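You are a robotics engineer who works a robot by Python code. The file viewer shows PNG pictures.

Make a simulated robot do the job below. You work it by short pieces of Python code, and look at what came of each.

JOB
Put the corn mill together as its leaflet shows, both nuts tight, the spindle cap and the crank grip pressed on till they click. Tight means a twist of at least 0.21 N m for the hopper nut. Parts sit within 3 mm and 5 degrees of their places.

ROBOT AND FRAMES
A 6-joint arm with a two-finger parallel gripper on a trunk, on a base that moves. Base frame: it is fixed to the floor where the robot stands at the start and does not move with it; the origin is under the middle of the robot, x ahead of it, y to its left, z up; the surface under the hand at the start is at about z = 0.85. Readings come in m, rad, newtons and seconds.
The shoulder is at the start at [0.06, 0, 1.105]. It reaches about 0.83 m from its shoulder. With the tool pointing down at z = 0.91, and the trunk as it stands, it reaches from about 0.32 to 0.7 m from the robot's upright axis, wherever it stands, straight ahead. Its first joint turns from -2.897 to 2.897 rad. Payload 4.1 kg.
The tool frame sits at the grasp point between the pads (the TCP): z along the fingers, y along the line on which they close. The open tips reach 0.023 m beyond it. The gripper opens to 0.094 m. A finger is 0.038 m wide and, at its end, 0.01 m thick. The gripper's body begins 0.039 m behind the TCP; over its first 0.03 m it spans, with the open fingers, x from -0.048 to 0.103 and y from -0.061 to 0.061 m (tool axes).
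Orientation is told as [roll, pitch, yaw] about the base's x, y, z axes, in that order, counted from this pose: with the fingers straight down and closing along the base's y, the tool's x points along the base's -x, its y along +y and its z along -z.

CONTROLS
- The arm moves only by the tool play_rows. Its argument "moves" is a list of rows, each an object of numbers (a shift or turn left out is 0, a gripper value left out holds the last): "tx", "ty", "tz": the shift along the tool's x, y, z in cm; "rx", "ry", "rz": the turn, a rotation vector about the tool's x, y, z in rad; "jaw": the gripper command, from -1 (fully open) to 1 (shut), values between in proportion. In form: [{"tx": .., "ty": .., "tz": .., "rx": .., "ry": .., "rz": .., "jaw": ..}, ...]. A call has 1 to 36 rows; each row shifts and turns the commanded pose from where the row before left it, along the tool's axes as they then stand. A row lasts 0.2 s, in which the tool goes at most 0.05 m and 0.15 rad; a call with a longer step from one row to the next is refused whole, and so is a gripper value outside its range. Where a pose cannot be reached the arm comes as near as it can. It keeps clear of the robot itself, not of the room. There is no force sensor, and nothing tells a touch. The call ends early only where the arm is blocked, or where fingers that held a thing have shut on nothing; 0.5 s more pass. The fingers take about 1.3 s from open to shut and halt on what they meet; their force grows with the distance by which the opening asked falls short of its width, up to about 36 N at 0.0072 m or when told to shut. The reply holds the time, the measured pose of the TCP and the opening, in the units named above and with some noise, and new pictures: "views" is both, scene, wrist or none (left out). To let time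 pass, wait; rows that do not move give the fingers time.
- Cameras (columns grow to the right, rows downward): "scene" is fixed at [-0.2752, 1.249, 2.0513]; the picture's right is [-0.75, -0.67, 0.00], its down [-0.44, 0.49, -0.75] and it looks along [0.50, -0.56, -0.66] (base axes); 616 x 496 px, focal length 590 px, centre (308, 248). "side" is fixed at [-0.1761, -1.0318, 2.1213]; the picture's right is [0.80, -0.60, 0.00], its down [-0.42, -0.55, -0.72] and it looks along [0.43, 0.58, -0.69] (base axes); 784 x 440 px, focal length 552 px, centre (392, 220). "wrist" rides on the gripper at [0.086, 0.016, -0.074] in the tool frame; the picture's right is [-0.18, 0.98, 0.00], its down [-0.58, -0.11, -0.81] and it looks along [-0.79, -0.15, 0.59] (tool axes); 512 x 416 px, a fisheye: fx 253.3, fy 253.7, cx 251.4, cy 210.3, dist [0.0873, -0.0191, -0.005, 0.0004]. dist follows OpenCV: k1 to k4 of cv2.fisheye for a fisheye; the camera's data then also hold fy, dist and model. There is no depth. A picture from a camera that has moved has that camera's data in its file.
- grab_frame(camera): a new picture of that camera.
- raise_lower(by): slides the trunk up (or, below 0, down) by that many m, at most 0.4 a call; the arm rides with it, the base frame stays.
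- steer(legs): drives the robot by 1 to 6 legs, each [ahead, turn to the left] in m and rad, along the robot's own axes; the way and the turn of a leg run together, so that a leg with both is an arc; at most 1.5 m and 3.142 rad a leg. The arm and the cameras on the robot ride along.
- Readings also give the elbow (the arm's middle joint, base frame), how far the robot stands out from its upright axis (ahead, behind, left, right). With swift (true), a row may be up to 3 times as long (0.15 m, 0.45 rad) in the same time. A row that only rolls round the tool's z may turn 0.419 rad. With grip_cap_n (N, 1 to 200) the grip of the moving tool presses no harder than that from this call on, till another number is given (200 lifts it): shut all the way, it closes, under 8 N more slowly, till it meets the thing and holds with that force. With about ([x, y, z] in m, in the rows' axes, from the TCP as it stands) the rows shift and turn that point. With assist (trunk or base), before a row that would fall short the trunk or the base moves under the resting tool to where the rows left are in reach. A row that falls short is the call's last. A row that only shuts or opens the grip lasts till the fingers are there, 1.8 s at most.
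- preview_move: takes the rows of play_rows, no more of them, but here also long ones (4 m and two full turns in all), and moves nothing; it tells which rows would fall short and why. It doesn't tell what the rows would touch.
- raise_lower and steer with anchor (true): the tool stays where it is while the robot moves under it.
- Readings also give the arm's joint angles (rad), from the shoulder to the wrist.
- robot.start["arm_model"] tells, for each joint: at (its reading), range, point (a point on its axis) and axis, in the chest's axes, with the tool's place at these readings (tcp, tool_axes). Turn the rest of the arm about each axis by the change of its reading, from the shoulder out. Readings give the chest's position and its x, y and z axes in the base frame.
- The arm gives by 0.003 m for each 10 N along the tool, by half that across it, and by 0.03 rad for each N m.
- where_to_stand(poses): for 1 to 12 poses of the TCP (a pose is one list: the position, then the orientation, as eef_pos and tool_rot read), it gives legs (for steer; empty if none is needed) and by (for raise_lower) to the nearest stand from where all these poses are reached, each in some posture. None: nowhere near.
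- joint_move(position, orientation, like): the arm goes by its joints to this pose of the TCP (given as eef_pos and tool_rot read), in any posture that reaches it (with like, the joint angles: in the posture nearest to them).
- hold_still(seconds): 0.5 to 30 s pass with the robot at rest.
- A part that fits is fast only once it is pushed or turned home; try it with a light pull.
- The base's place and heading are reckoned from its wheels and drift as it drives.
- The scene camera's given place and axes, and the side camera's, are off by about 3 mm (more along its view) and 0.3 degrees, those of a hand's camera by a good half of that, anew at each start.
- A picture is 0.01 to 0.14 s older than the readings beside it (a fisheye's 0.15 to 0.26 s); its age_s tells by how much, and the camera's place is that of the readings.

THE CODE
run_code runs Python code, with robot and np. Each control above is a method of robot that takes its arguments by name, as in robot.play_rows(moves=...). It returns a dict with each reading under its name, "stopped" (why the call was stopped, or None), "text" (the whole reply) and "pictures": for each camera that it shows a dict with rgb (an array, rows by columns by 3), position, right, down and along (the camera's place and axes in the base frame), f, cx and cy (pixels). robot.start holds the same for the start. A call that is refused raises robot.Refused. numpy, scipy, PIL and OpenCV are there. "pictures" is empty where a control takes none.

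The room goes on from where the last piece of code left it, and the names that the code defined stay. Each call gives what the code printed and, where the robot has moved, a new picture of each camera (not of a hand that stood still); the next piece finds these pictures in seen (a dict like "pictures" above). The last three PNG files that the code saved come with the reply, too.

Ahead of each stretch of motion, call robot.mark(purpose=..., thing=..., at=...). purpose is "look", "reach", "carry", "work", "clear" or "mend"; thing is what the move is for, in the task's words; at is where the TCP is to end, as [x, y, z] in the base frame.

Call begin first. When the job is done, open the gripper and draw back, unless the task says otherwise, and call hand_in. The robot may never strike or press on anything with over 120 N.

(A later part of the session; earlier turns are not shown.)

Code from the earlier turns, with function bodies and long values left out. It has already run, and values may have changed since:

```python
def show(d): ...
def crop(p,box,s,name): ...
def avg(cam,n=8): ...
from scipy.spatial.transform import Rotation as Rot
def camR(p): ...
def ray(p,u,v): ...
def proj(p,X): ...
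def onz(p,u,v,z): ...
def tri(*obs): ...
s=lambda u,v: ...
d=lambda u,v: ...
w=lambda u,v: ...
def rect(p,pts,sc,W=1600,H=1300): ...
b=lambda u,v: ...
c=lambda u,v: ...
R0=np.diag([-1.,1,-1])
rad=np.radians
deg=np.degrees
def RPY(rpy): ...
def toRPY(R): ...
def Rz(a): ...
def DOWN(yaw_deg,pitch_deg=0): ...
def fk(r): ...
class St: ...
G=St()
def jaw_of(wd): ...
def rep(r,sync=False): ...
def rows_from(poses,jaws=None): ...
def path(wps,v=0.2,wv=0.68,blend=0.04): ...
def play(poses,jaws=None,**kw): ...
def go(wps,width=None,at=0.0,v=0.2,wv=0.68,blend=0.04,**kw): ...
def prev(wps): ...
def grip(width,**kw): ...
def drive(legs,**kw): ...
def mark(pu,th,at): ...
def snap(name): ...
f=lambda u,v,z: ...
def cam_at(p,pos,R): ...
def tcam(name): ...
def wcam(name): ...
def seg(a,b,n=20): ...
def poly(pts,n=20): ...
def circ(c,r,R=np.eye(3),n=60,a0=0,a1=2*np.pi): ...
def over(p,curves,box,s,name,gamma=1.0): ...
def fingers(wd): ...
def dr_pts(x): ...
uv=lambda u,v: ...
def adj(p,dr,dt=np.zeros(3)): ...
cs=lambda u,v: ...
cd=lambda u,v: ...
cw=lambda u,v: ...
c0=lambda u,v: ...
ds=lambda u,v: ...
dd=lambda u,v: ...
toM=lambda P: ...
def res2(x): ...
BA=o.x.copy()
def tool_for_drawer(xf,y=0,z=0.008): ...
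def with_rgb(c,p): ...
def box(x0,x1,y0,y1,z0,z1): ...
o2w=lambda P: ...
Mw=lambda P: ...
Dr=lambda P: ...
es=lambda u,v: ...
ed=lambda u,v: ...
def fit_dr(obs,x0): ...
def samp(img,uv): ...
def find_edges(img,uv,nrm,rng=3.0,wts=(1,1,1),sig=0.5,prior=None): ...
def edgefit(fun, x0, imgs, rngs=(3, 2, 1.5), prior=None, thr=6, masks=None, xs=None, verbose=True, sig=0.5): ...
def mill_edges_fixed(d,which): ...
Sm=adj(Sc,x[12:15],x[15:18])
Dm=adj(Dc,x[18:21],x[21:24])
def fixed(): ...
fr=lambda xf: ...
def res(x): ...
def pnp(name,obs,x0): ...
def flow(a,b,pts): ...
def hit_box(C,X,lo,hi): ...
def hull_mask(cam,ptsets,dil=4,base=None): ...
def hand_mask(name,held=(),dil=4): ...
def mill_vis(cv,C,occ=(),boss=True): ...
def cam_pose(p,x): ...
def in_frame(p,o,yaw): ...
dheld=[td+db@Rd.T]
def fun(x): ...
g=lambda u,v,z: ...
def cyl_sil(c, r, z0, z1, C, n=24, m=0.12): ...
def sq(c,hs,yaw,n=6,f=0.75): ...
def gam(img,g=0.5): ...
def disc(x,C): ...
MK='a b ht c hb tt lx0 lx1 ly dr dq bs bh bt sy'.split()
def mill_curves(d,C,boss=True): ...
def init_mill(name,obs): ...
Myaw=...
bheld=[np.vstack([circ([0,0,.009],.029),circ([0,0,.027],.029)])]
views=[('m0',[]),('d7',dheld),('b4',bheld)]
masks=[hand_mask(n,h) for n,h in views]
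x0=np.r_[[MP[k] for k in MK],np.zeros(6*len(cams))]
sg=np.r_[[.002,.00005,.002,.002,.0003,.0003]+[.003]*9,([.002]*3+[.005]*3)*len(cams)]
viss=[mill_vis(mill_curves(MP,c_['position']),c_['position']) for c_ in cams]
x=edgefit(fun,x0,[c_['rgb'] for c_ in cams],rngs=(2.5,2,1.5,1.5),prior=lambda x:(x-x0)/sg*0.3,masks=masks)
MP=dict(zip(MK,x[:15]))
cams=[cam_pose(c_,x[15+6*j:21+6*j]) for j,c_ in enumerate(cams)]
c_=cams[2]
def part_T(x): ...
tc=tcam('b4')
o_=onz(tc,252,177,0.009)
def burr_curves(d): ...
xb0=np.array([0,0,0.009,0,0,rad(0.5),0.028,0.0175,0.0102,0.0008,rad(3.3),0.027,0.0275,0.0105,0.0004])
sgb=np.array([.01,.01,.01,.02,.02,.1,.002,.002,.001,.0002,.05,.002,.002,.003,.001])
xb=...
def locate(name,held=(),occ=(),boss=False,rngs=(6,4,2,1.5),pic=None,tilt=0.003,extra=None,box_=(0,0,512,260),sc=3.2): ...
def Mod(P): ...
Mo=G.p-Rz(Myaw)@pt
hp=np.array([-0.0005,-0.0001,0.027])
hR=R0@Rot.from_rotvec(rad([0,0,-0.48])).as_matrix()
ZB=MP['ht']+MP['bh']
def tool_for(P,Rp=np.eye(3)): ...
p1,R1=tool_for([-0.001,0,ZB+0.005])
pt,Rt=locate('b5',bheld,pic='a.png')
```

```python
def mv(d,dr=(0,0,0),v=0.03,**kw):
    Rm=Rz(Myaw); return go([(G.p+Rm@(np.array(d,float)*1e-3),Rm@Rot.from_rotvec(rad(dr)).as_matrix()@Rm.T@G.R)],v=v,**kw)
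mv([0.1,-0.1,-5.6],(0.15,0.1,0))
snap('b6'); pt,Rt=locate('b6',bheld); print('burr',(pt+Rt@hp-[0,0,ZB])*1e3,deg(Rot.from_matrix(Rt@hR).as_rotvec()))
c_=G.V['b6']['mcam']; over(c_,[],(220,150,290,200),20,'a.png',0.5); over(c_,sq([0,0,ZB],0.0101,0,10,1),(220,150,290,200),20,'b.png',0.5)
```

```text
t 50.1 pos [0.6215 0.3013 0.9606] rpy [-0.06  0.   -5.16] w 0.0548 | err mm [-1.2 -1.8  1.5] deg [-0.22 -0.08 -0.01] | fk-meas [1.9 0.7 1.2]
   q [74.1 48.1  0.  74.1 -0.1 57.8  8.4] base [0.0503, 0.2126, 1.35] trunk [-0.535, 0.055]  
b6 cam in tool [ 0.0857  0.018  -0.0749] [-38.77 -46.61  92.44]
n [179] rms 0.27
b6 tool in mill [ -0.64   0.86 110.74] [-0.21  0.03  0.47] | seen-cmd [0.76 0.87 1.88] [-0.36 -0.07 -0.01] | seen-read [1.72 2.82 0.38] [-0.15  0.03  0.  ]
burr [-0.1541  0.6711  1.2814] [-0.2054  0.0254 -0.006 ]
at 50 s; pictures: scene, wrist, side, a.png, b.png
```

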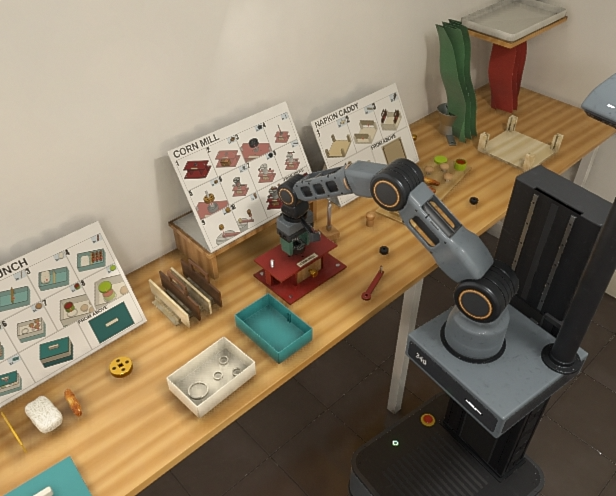

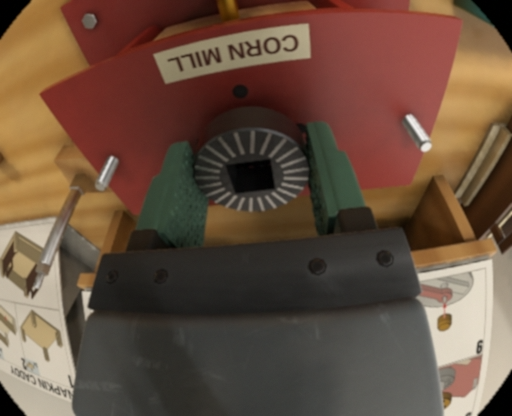

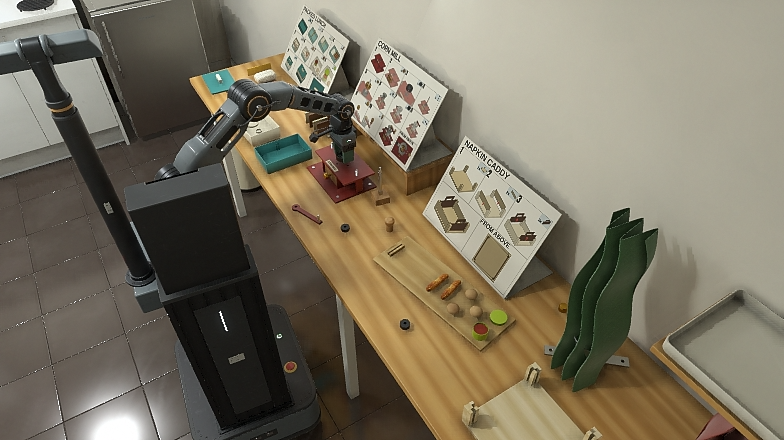

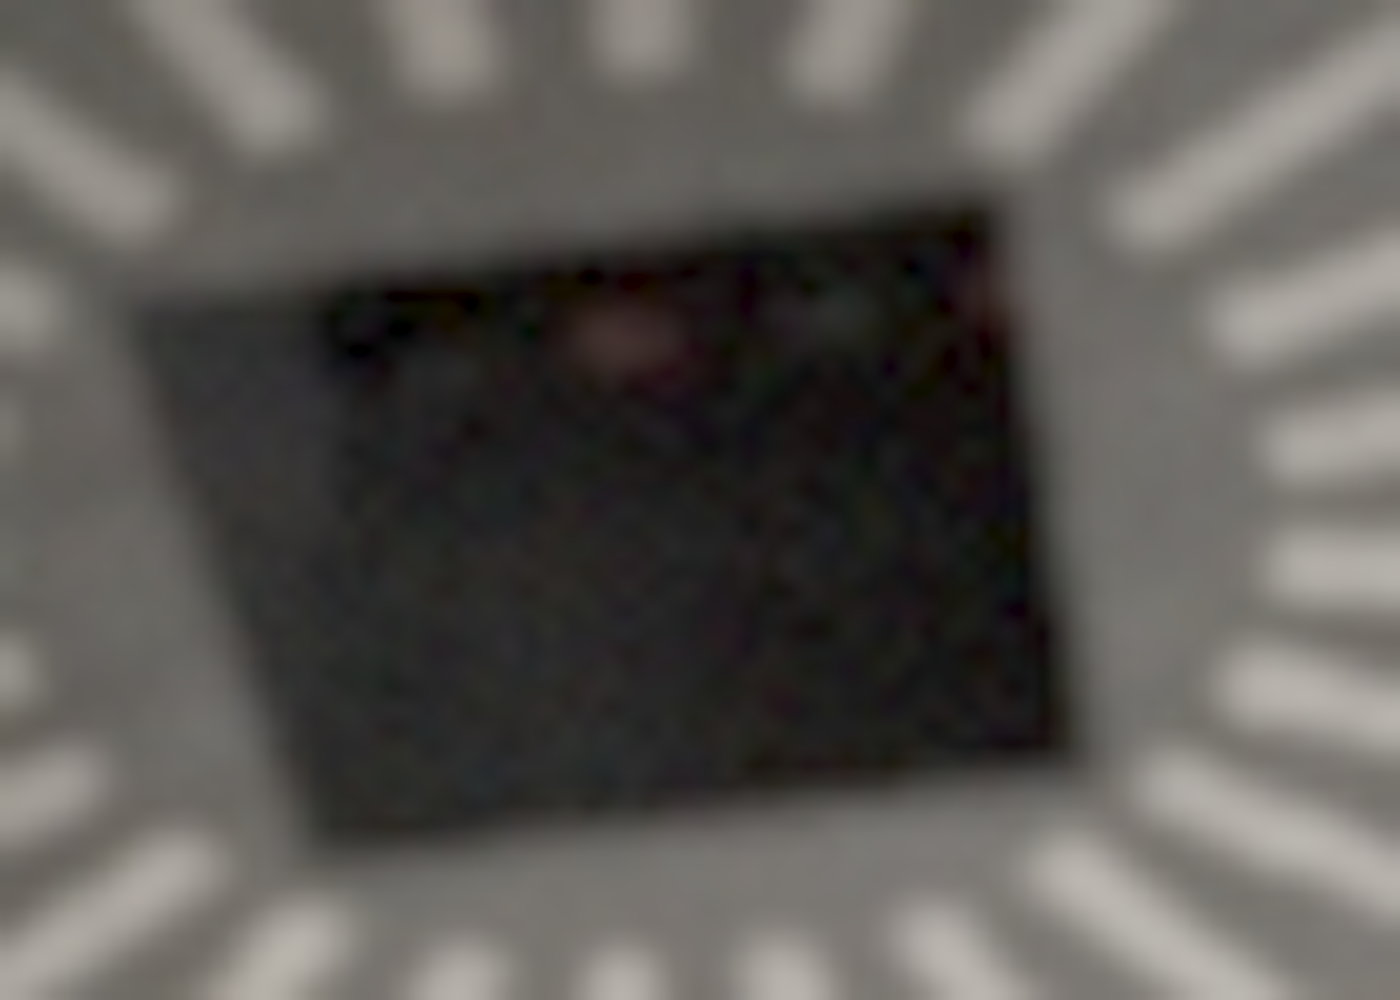

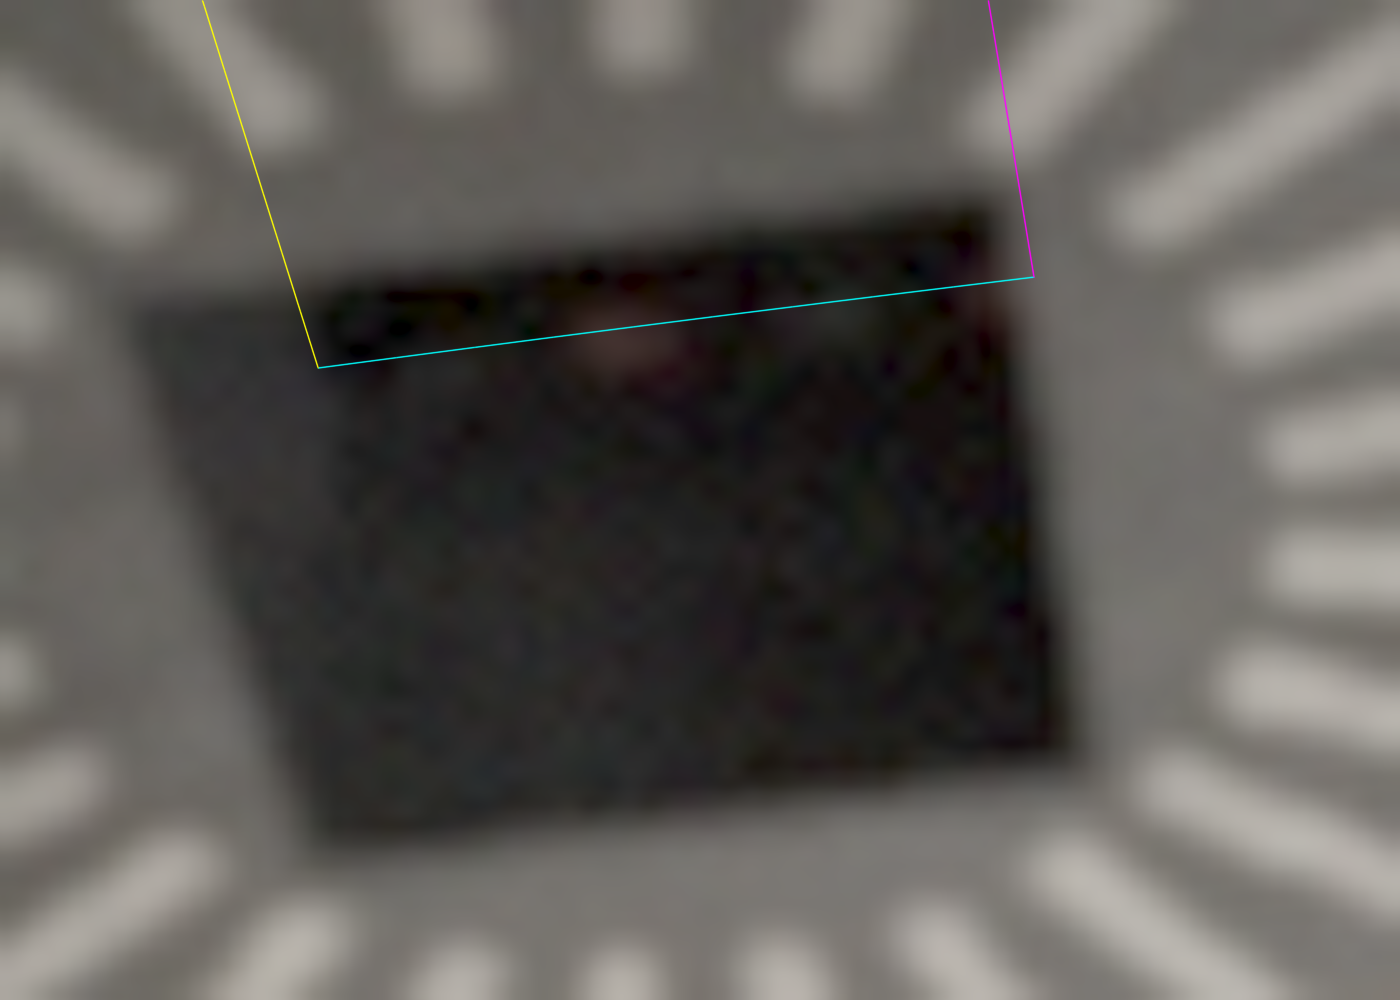

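```python
Rm=Rz(Myaw); p0=G.p.copy()
play([(p0+Rm@np.array(d)*1e-3,G.R) for d in ([0,-0.6,0],[0.05,-0.6,-0.7],[0.1,-0.6,-1.6],[0.1,-0.6,-2.6],[0.1,-0.6,-3.8])])
snap('b7'); pt,Rt=locate('b7',bheld); print('burr',(pt+Rt@hp-[0,0,ZB])*1e3,deg(Rot.from_matrix(Rt@hR).as_rotvec())); print(flow('b6','b7',[(252,138),(210,175),(296,170),(250,202)]))
```

```text
t 51.3 pos [0.6219 0.3023 0.9563] rpy [-0.11 -0.06 -5.21] w 0.0548 | err mm [-0.8 -0.2  1. ] deg [-0.28 -0.13 -0.07] | fk-meas [ 1.1 -0.4  0. ]
   q [74.1 48.5  0.  74.4 -0.2 57.1  8.5] base [0.0503, 0.2126, 1.35] trunk [-0.535, 0.055]  
b7 cam in tool [ 0.0865  0.0166 -0.0737] [-38.67 -46.76  92.21]
n [183] rms 0.25
b7 tool in mill [ -0.86   0.57 106.09] [-0.25 -0.06  0.42] | seen-cmd [0.44 1.18 1.03] [-0.4  -0.16 -0.06] | seen-read [1.2  1.5  0.03] [-0.13 -0.    0.  ]
burr [-0.3335  0.3608 -3.3666] [-0.2484 -0.0619 -0.0639]
[[ 0.0194  0.1133]
 [ 0.0062 -0.008 ]
 [ 0.1305 -0.0196]
 [-0.0202  0.0234]]
at 51 s; pictures: scene, wrist, side
```

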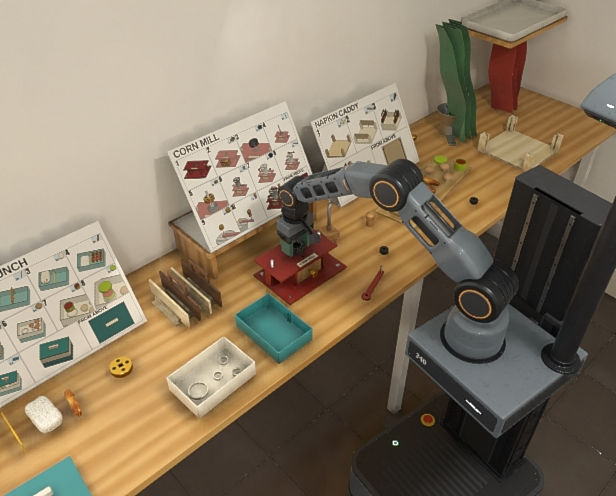

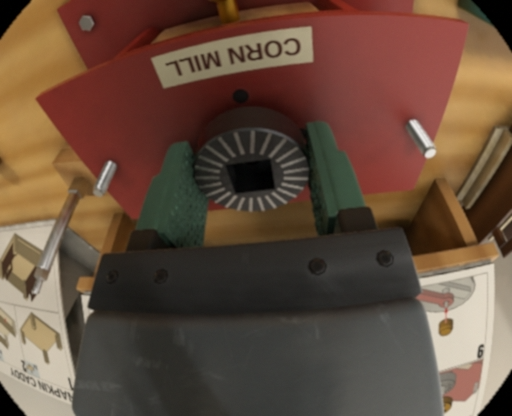

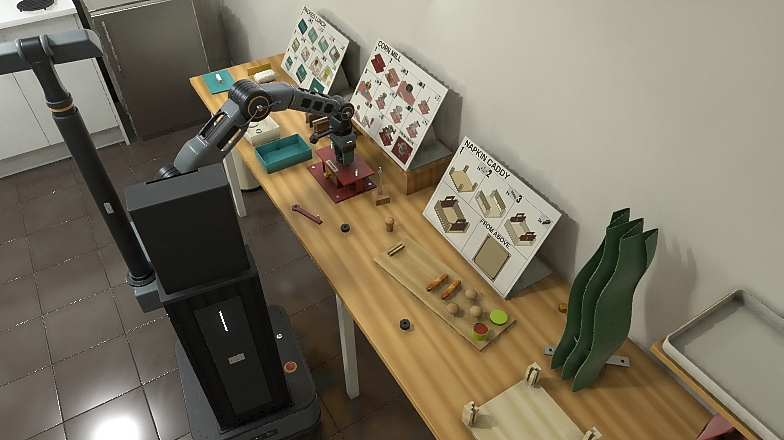

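```python
mv([0.1,-0.2,-13.5],v=0.025)
snap('b8'); pt,Rt=locate('b8',bheld); print('burr',(pt+Rt@hp-[0,0,MP['ht']])*1e3,deg(Rot.from_matrix(Rt@hR).as_rotvec())); print(flow('b6','b8',[(252,138),(210,175),(296,170),(250,202)]))
crop(G.V['b8'],(0,130,130,330),6,'a.png'); crop(G.V['b4'],(100,105,190,235),9,'b.png')
```

```text
t 52.6 pos [0.6234 0.3013 0.9455] rpy [ 0.23 -0.06 -5.1 ] w 0.0548 | err mm [ 0.6 -1.   3.7] deg [ 0.06 -0.16  0.05] | fk-meas [-0.8  0.4 -2.1]
   q [74.2 49.6  0.  74.4  0.2 56.   8.1] base [0.0503, 0.2126, 1.35] trunk [-0.535, 0.055]  
b8 cam in tool [ 0.0869  0.0175 -0.0745] [-38.66 -46.81  92.26]
n [184] rms 0.23
b8 tool in mill [-0.84  0.47 95.75] [-0.   -0.11  0.47] | seen-cmd [0.36 1.27 4.19] [-0.15 -0.21 -0.01] | seen-read [-0.37  2.24  0.48] [-0.23 -0.05 -0.06]
burr [-0.2931  0.3733  1.3172] [-0.0031 -0.1068 -0.0136]
[[-0.0493  0.0605]
 [ 0.2143  0.0054]
 [-0.5811  0.1248]
 [-0.0174  0.1806]]
at 53 s; pictures: scene, wrist, side, a.png, b.png
```

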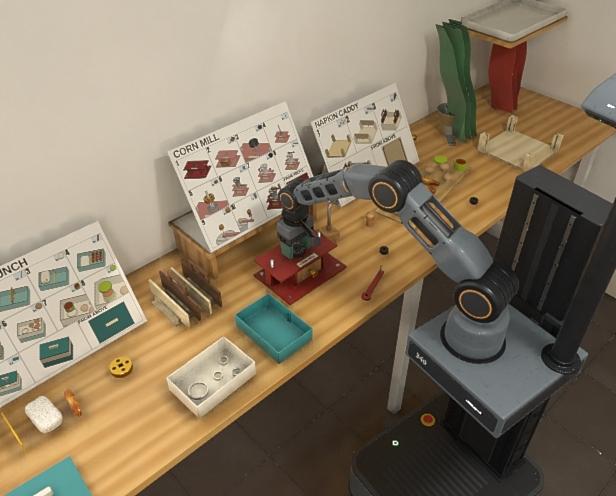

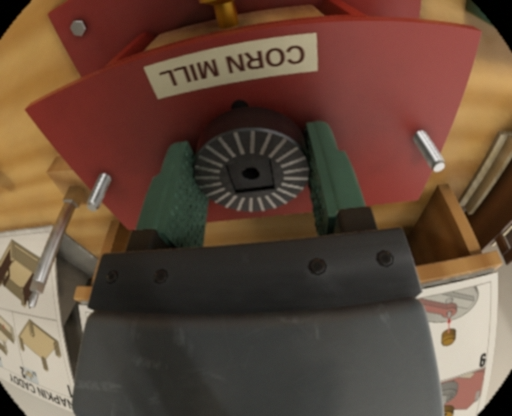

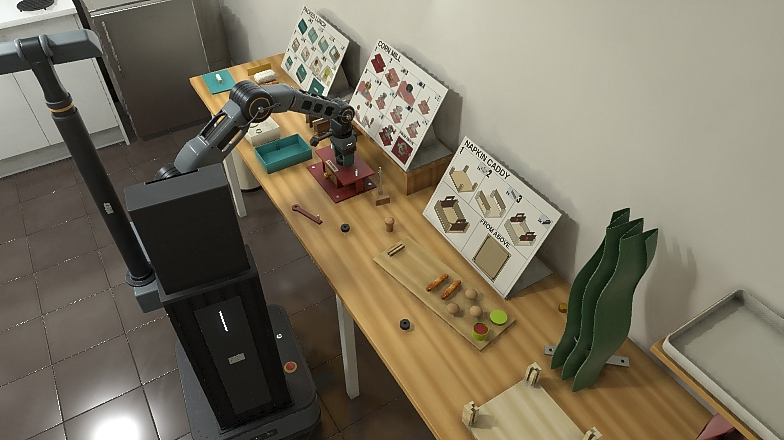

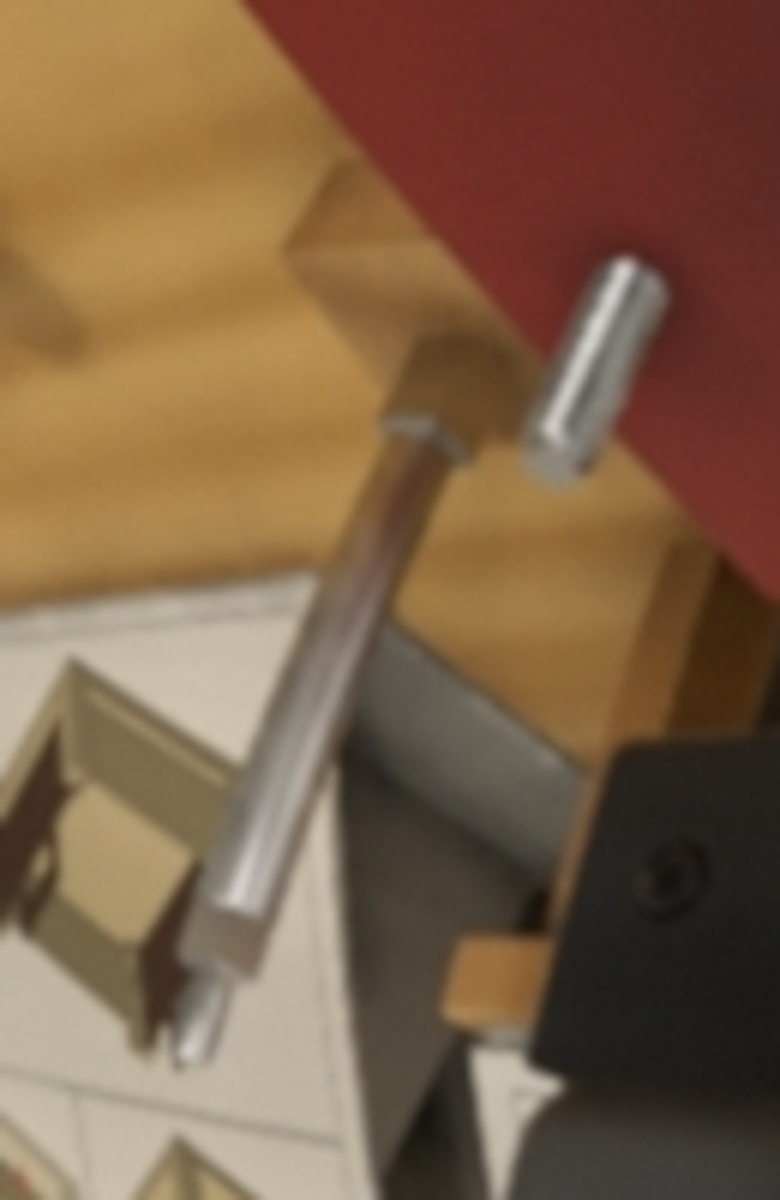

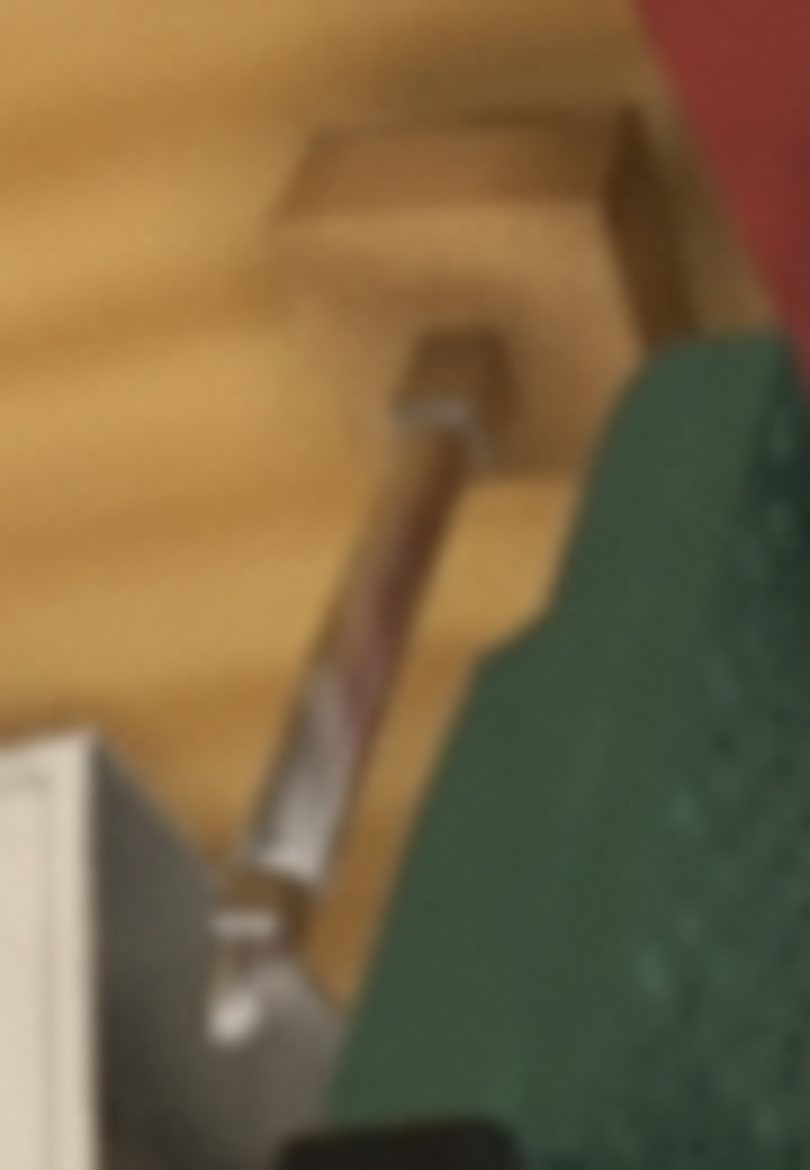

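```python
views=[('m0',[]),('d7',dheld),('b4',bheld),('b5',bheld),('b8',bheld)]
cams=cams[:2]+[G.V[n]['mcam'] for n in ('b4','b5','b8')]; masks=[hand_mask(n,h) for n,h in views]
viss=viss[:2]+[mill_vis(mill_curves(MP,c_['position']),c_['position']) for c_ in cams[2:]]
x0=np.r_[[MP[k] for k in MK],np.zeros(6*len(cams))]; sg=np.r_[[.002,.00005,.002,.002,.0003,.001]+[.003]*9,([.002]*3+[.005]*3)*len(cams)]
x=edgefit(fun,x0,[c_['rgb'] for c_ in cams],rngs=(2,1.5,1.5),prior=lambda x:(x-x0)/sg*0.3,masks=masks,thr=4)
print({k:round(v*1e3,2) for k,v in zip(MK,x.tolist())}); MP=dict(zip(MK,x[:15]))
for j in range(len(cams)): print(views[j][0],x[15+6*j:18+6*j]*1e3,deg(x[18+6*j:21+6*j]))
for j,cv in enumerate(fun(x)):
    m,nr,ok=G.Ms[j]; e=((np.vstack(cv)-m)*nr).sum(1); i=0; s_=[]
    ids=[k for k,v in enumerate(viss[j]) if v.sum()>2]
    for k,c_ in zip(ids,cv):
        ee=e[i:i+len(c_)][ok[i:i+len(c_)]]; i+=len(c_)
        if len(ee)>2: s_.append('%d:%.2f(%d)'%(k,np.median(ee),len(ee)))
    print(views[j][0],' '.join(s_))
cams=[cam_pose(c_,x[15+6*j:21+6*j]) for j,c_ in enumerate(cams)]
A=lambda u,v:(cams[4],u/6,130+v/6); B=lambda u,v:(cams[2],100+u/9,105+v/9)
SM=in_frame(Sm,np.array([BA[0],BA[1],BA[3]]),BA[2]); DM=in_frame(Dm,np.array([BA[0],BA[1],BA[3]]),BA[2])
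top=tri(A(190,1062),B(228,1025),(DM,300+1198/15,135+480/15)); print('top',top)
print('collar corners top',tri(A(382,422),B(396,410)),tri(A(433,416),B(470,403)),tri(A(474,457),B(488,470)))
print('collar corners bot',tri(A(420,335),B(425,330)))
print('block',onz(*B(313,132),0),onz(*B(637,103),0),tri(A(283,250),B(265,222)))
print('top square',tri(A(180,955),B(213,918)),tri(A(232,958),B(272,922)))
over(G.V['b8'],[],(195,95,315,215),10,'a.png',0.55)
```

```text
n [296, 92, 230, 184, 185] rms 0.19
{'a': 60.0, 'b': 115.0, 'ht': 67.51, 'c': 100.18, 'hb': 6.16, 'tt': 7.34, 'lx0': -56.4, 'lx1': -39.92, 'ly': 35.41, 'dr': 27.67, 'dq': 3.53, 'bs': 10.08, 'bh': 15.15, 'bt': 111.98, 'sy': 97.0}
m0 [ 0.9428 -0.0295  0.3901] [ 0.0041  0.1944 -0.0019]
d7 [ 0.1356  0.712  -0.0286] [-0.099  -0.0059 -0.1138]
b4 [ 0.9522 -0.0442  0.1806] [0.0043 0.1813 0.0298]
b5 [0.4512 0.0195 0.0233] [-0.0103  0.0818  0.0142]
b8 [ 0.5503 -0.005   0.0947] [-0.0013  0.1417  0.0047]
m0 0:-0.18(24) 1:0.10(24) 2:-0.14(8) 3:0.04(8) 4:-0.07(43) 5:0.07(8) 6:0.02(15) 8:-0.02(15) 9:-0.00(50) 10:0.03(23) 12:-0.21(12) 13:-0.13(12) 14:-0.27(12) 15:0.36(8) 16:0.36(8) 17:-0.24(8) 18:-0.02(8) 19:0.02(8)
d7 6:0.03(18) 8:-0.00(18) 9:0.01(50) 10:0.20(6)
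b4 0:-0.04(24) 1:0.06(24) 2:0.05(8) 3:0.03(8) 4:-0.06(11) 5:0.04(28) 6:-0.08(6) 7:-0.02(20) 8:-0.07(11) 9:-0.01(7) 10:-0.66(41) 12:-0.09(12) 13:0.03(12) 15:0.32(8) 17:-0.01(7) 18:-0.26(3)
b5 0:0.02(24) 1:0.01(24) 2:0.11(8) 3:-0.00(8) 4:-0.29(8) 5:-0.03(26) 7:0.04(26) 8:-0.05(10) 10:-0.01(38) 13:0.41(12)
b8 0:0.05(24) 1:-0.09(24) 2:0.02(8) 3:0.01(8) 4:-0.07(16) 5:-0.03(24) 7:-0.03(24) 8:0.10(10) 9:0.04(3) 10:0.00(42)
top (array([ 0.043 , -0.1781,  0.1422]), array([0.0004, 0.0013, 0.0011]))
collar corners top (array([ 0.0352, -0.1806,  0.0449]), array([0.0001, 0.0001])) (array([ 0.0363, -0.1696,  0.0449]), array([0.0002, 0.0002])) (array([ 0.0508, -0.1753,  0.0412]), array([0.0004, 0.0004]))
collar corners bot (array([ 0.0347, -0.1812,  0.0278]), array([0.0001, 0.0001]))
block [ 0.0145 -0.1992  0.    ] [ 0.0231 -0.1493  0.    ] (array([ 0.0135, -0.1974,  0.0245]), array([0.0003, 0.0003]))
top square (array([ 0.0374, -0.1806,  0.1297]), array([0.0004, 0.0004])) (array([ 0.0421, -0.1757,  0.1278]), array([0.0006, 0.0006]))
at 53 s; pictures: a.png
```

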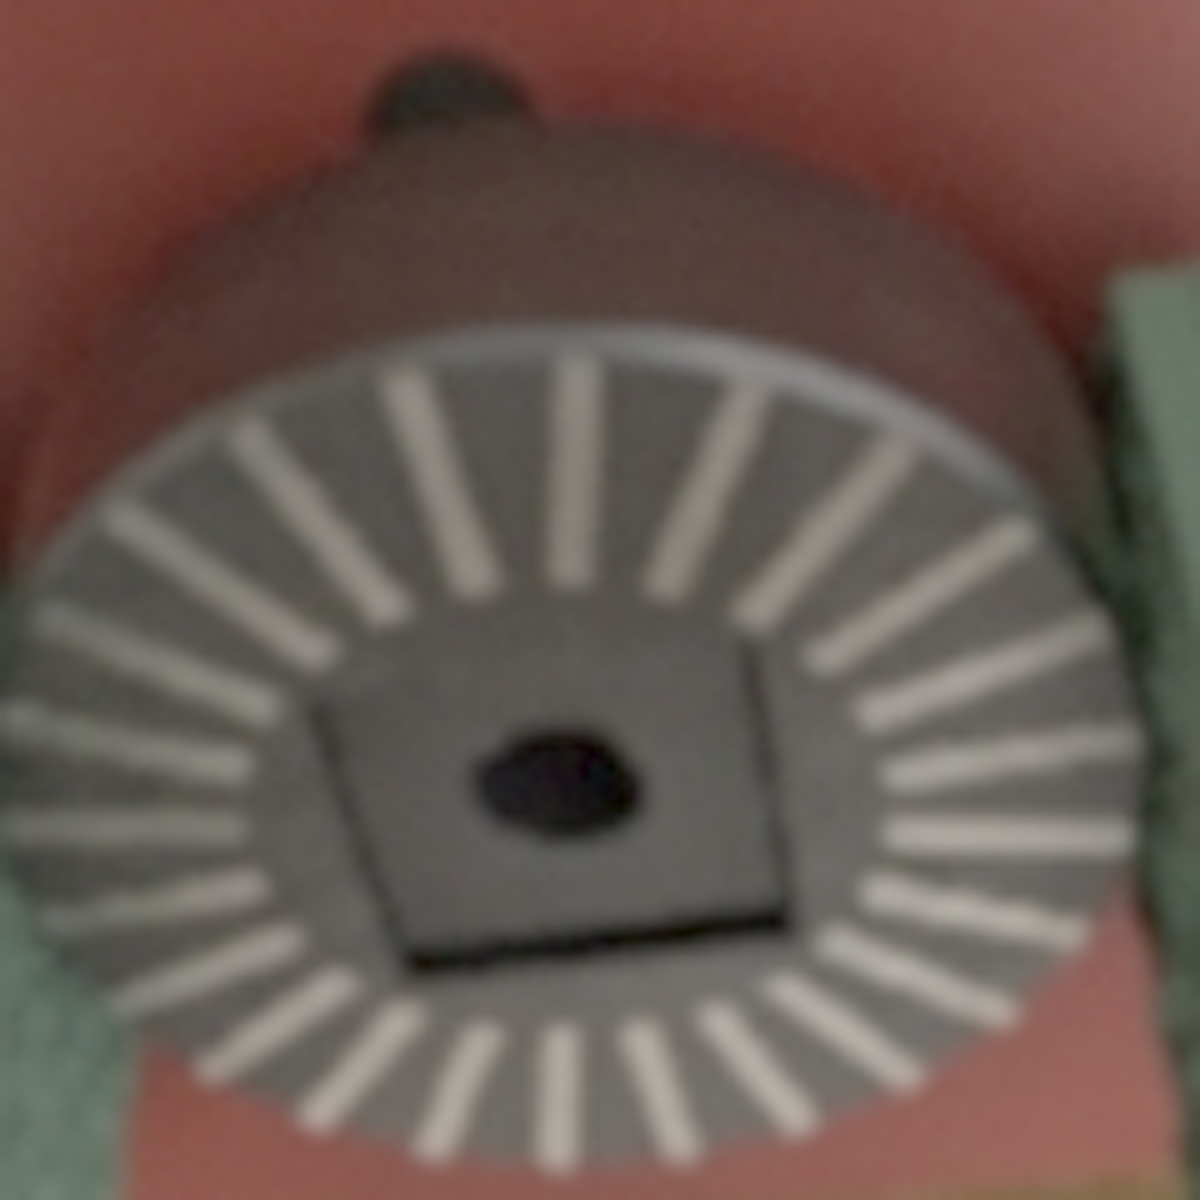

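```python
ZB=MP['ht']+MP['bh']; print('hole',onz(cams[4],250.8,173.6,ZB)*1e3,onz(cams[4],242.3,173.4,ZB)*1e3,onz(cams[4],259.3,173.8,ZB)*1e3)
Mo=Mo-Rz(Myaw)@np.array([0.001,0.0007,0.001])
mark('clear','lower burr',Mod([0,0,0.16]))
play([(G.p+[0,0,0.002],G.R)],[jaw_of(0.075)])
mark('reach','spindle',Mod([0.0425,-0.177,0.112]))
go([(G.p+[0,0,0.04],None,0.12),(Mod([0.0,-0.03,0.185]),None),(Mod([0.025,-0.177,0.19]),DOWN(deg(Myaw)-8))],width=0.04,at=0.4)
snap('s0'); bocc=[([-.032,-.032,.066],[.032,.032,.088])]
pt,Rt=locate('s0',occ=bocc,pic='a.png',box_=(0,0,512,416),sc=2.6)
crop(G.V['s0'],(215,50,295,200),9,'b.png')
```

```text
hole [ 0.503  -0.113  82.6629] [-0.3767 -4.1614 82.6629] [ 1.3702  3.9447 82.6629]
t 53.5 pos [0.6225 0.3006 0.9429] rpy [ 0.23 -0.06 -5.1 ] w 0.0748 | err mm [-0.3 -1.7 -0.9] deg [ 0.06 -0.16  0.05] | fk-meas [ 1.  -0.3  0.4]
   q [74.3 49.6  0.  74.6  0.2 55.6  8. ] base [0.0503, 0.2126, 1.35] trunk [-0.535, 0.055]  
t 55.8 pos [0.6304 0.1215 1.038 ] rpy [  0.     0.11 -13.46] w 0.04 | err mm [-0.1 -2.3 -1.2] deg [0.03 0.11 0.16] | fk-meas [0.3 1.4 0.9]
   q [91.9 47.8  0.  60.7  0.  71.6 -1.1] base [0.0503, 0.2126, 1.35] trunk [-0.535, 0.055]  
s0 cam in tool [ 0.0864  0.0171 -0.0747] [-38.91 -46.83  92.36]
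n [74] rms 0.23
s0 tool in mill [  28.81 -177.81  181.69] [ 0.07  0.18 -7.89] | seen-cmd [ 3.81 -0.81 -8.31] [0.1  0.16 0.11] | seen-read [ 3.68  1.51 -7.08] [ 0.08  0.05 -0.06]
at 56 s; pictures: scene, wrist, side, a.png, b.png
```

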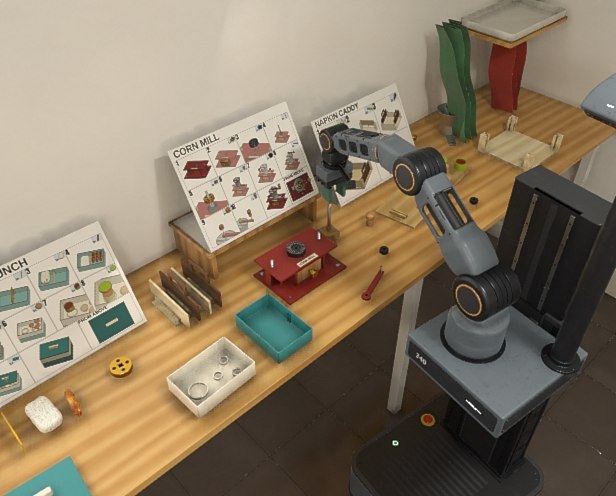

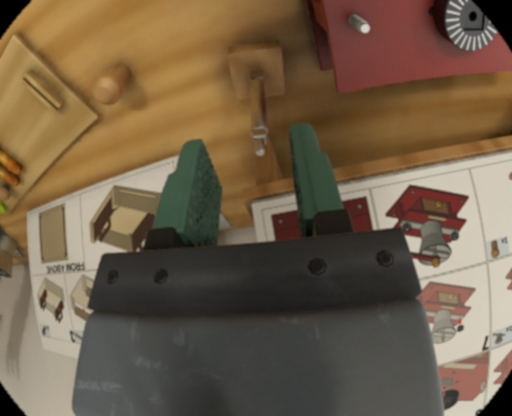

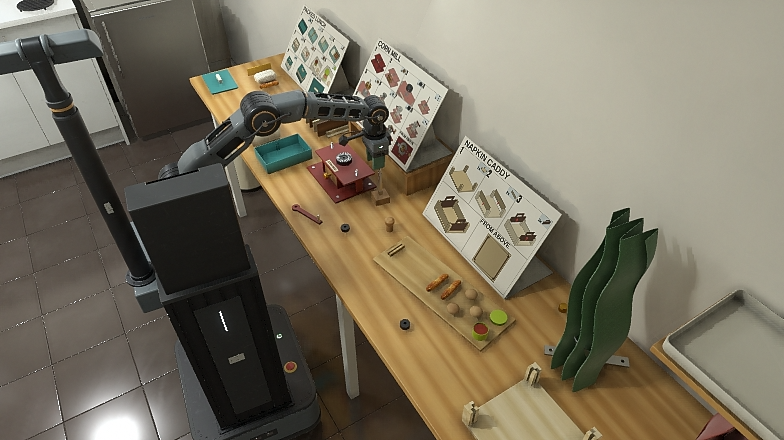

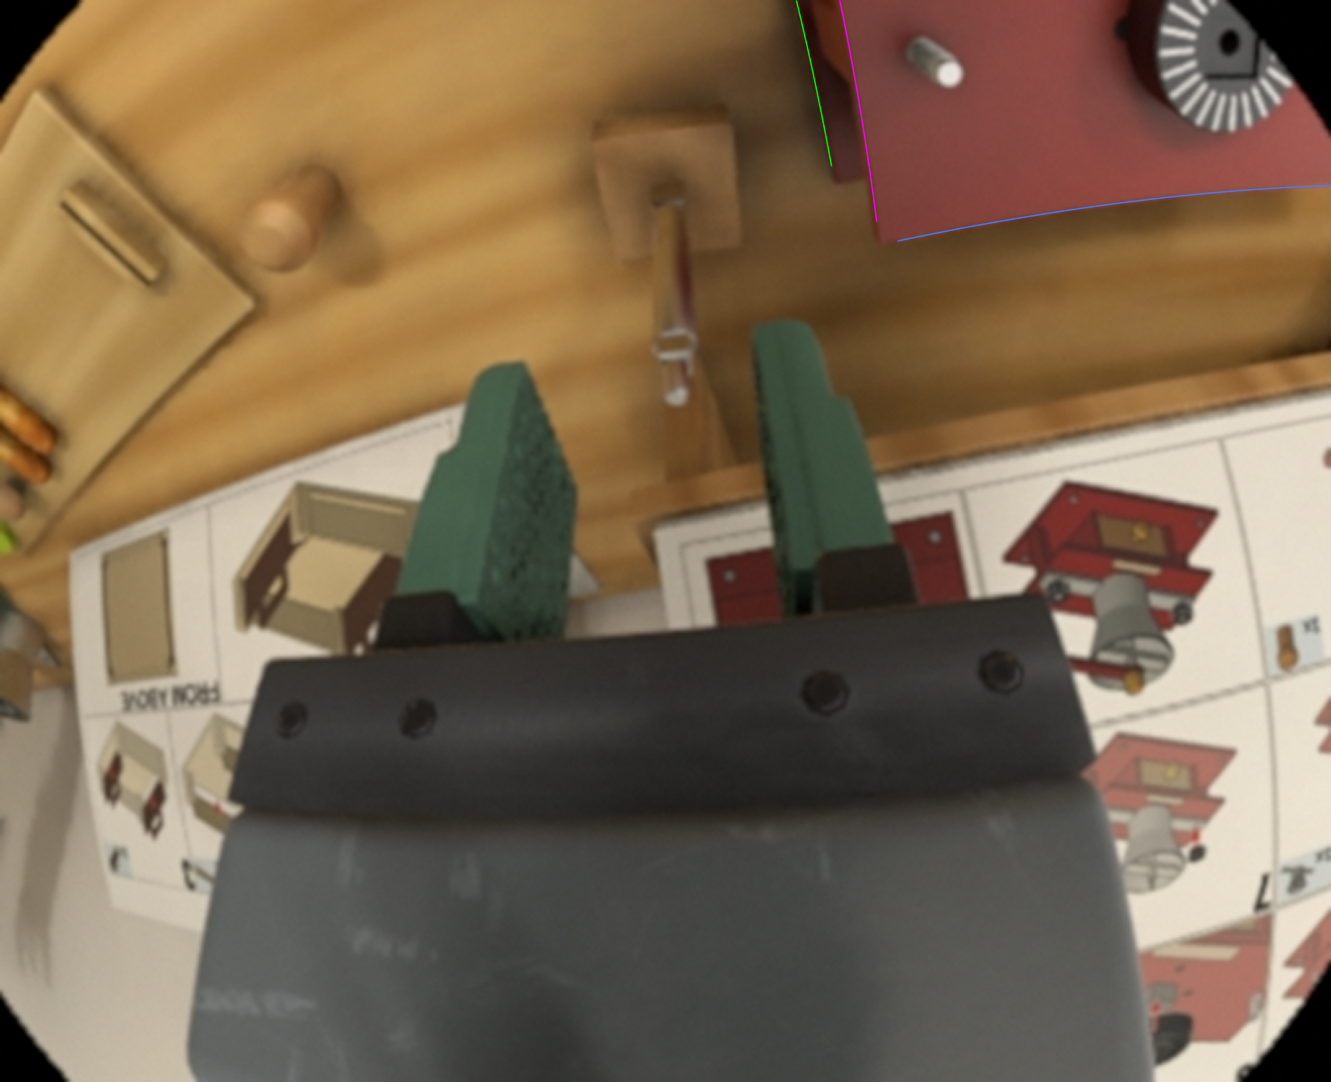

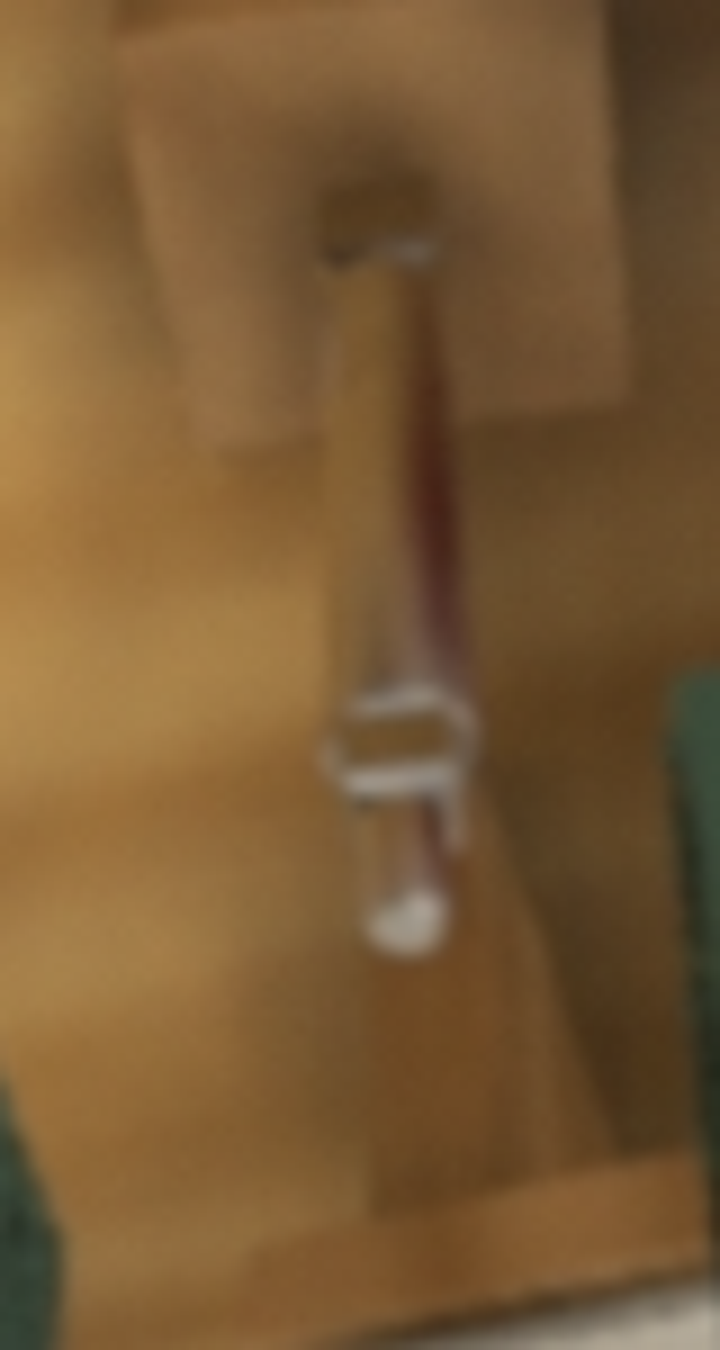

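```python
Cb8,Cb4=cams[4],cams[2]
c0=in_frame(wcam('s0'),Mo,Myaw); Cc=lambda u,v:(c0,215+u/9,50+v/9)
print('hole check',onz(c0,1229/2.6,43/2.6,ZB)*1e3,'corner',onz(c0,880/2.6,243/2.6,MP['ht'])*1e3)
print('top',tri(A(190,1062),Cc(406,922)))
print('collar top',tri(A(382,422),Cc(322,255)),tri(A(433,416),Cc(440,238)))
print('sq top',tri(A(180,955),Cc(345,780)),tri(A(232,958),Cc(456,764)))
Q=[onz(*Cc(u,v),0.025) for u,v in [(110,45),(605,-15),(633,402),(200,458)]]; print(Q,np.mean(Q,0))
v_=Q[1]-Q[0]+Q[2]-Q[3]; print('block yaw',deg(np.arctan2(v_[1],v_[0]))-90); v_=Q[3]-Q[0]+Q[2]-Q[1]; print(deg(np.arctan2(v_[1],v_[0])))
def spin_model(x,y,yaw,z0=0.025):
    T=lambda P:np.array([x,y,z0])+P@Rz(yaw).T
    return [T(box(-.006,.006,-.006,.006,0,.02)),T(circ([0,0,.093],.0058)),T(box(-.004,.004,-.004,.004,.093,.103)),T(circ([0,0,.117],.003))]
M_=spin_model(0.0425,-0.1775,rad(-8))
over(c0,M_,(225,55,295,165),12,'a.png'); over(Cb8,M_,(10,175,100,320),9,'b.png')
```

```text
hole check [ 0.7801  2.1241 82.6629] corner [  60.6028 -110.9238   67.5082]
top (array([ 0.0425, -0.1774,  0.1428]), array([0.0002, 0.0002]))
collar top (array([ 0.0365, -0.1818,  0.0442]), array([0.0005, 0.0005])) (array([ 0.0377, -0.1703,  0.0445]), array([0.001, 0.001]))
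sq top (array([ 0.0384, -0.1806,  0.1301]), array([0.0005, 0.0005])) (array([ 0.0409, -0.1727,  0.1287]), array([0.0002, 0.0002]))
[array([ 0.0154, -0.1973,  0.025 ]), array([ 0.025 , -0.1476,  0.025 ]), array([ 0.0732, -0.1567,  0.025 ]), array([ 0.0649, -0.2059,  0.025 ])] [ 0.0446 -0.1768  0.025 ]
block yaw -10.222543014858246
-10.252957989201379
at 56 s; pictures: a.png, b.png
```

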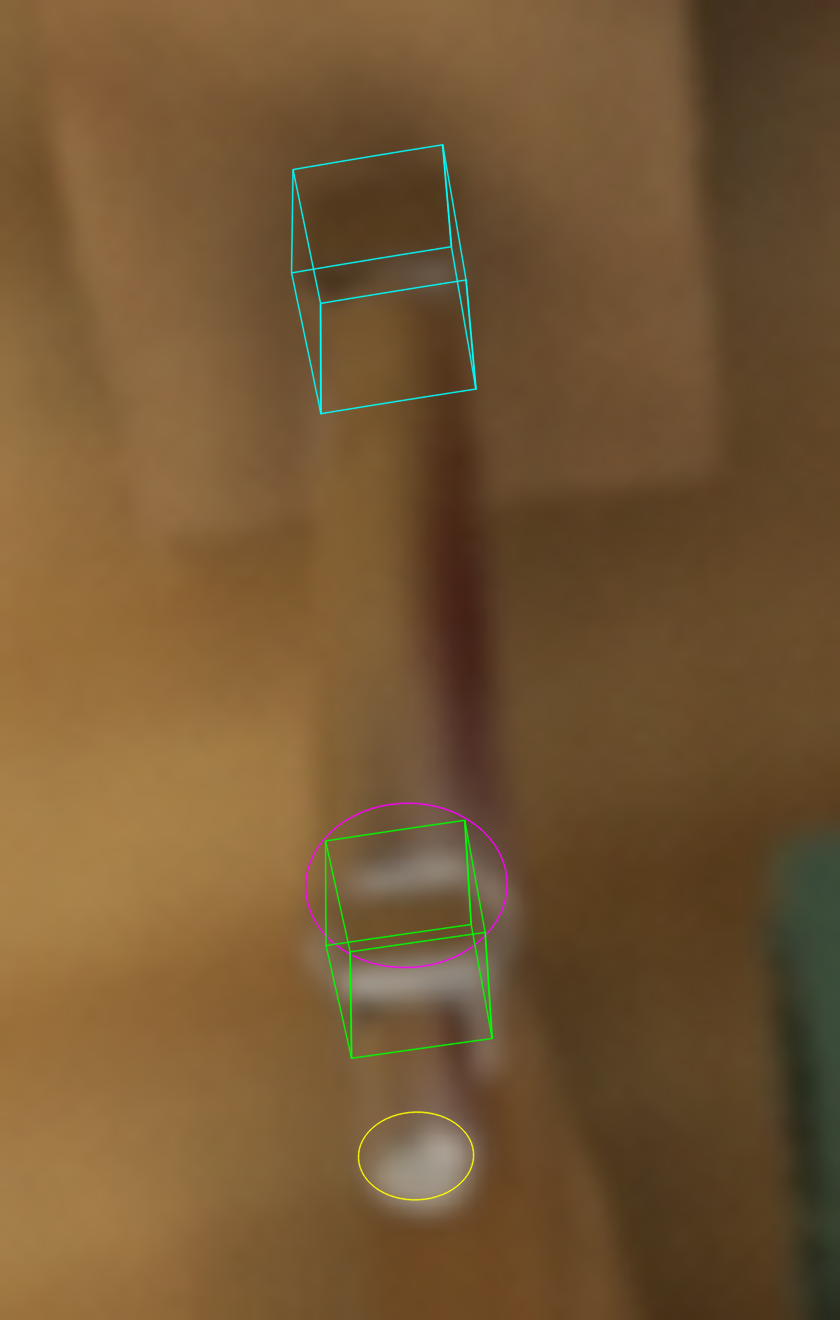

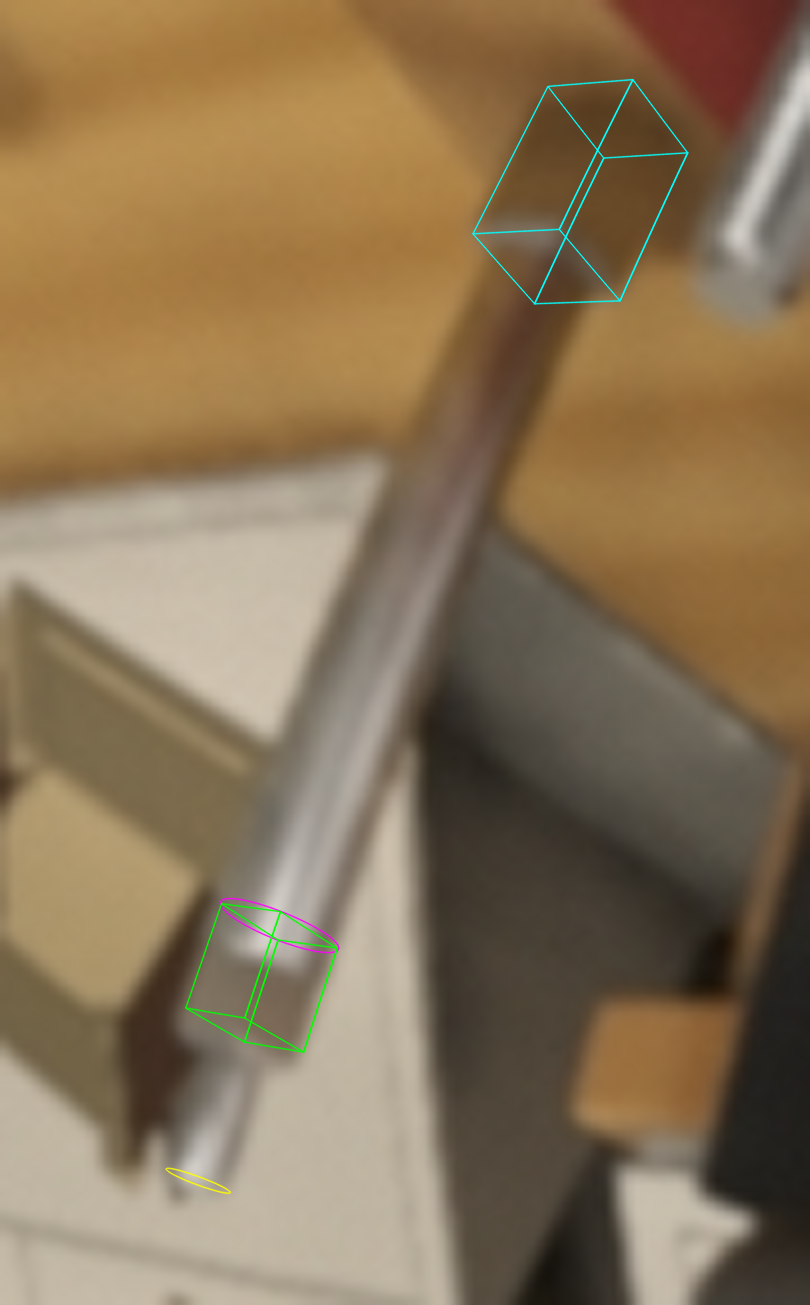

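```python
go([(Mod([0.0432,-0.177,0.165]),DOWN(deg(Myaw)-10)),(Mod([0.0432,-0.177,0.113]),None,0.08)],v=0.1)
snap('s1'); tc=tcam('s1')
def spin_tool(x,y,z):
    T=lambda P:np.array([x,y,z])+P@R0.T
    return [T(box(-.006,.006,-.006,.006,0,.02)),T(circ([0,0,.096],.006)),T(box(-.004,.004,-.004,.004,.096,.105)),T(circ([0,0,.118],.003))]
over(tc,spin_tool(0,0,0.088),(205,70,305,250),7,'a.png')
```

```text
t 57.5 pos [0.649  0.1206 0.9618] rpy [  0.06   0.17 -15.36] w 0.04 | err mm [ 0.4 -1.4 -0.4] deg [0.1  0.15 0.27] | fk-meas [ 0.1 -0.  -0.5]
   q [91.7 57.5  0.  56.5  0.  66.2  1. ] base [0.0503, 0.2126, 1.35] trunk [-0.535, 0.055]  
s1 cam in tool [ 0.0874  0.017  -0.0732] [-38.73 -46.83  92.33]
at 58 s; pictures: scene, wrist, side, a.png
```

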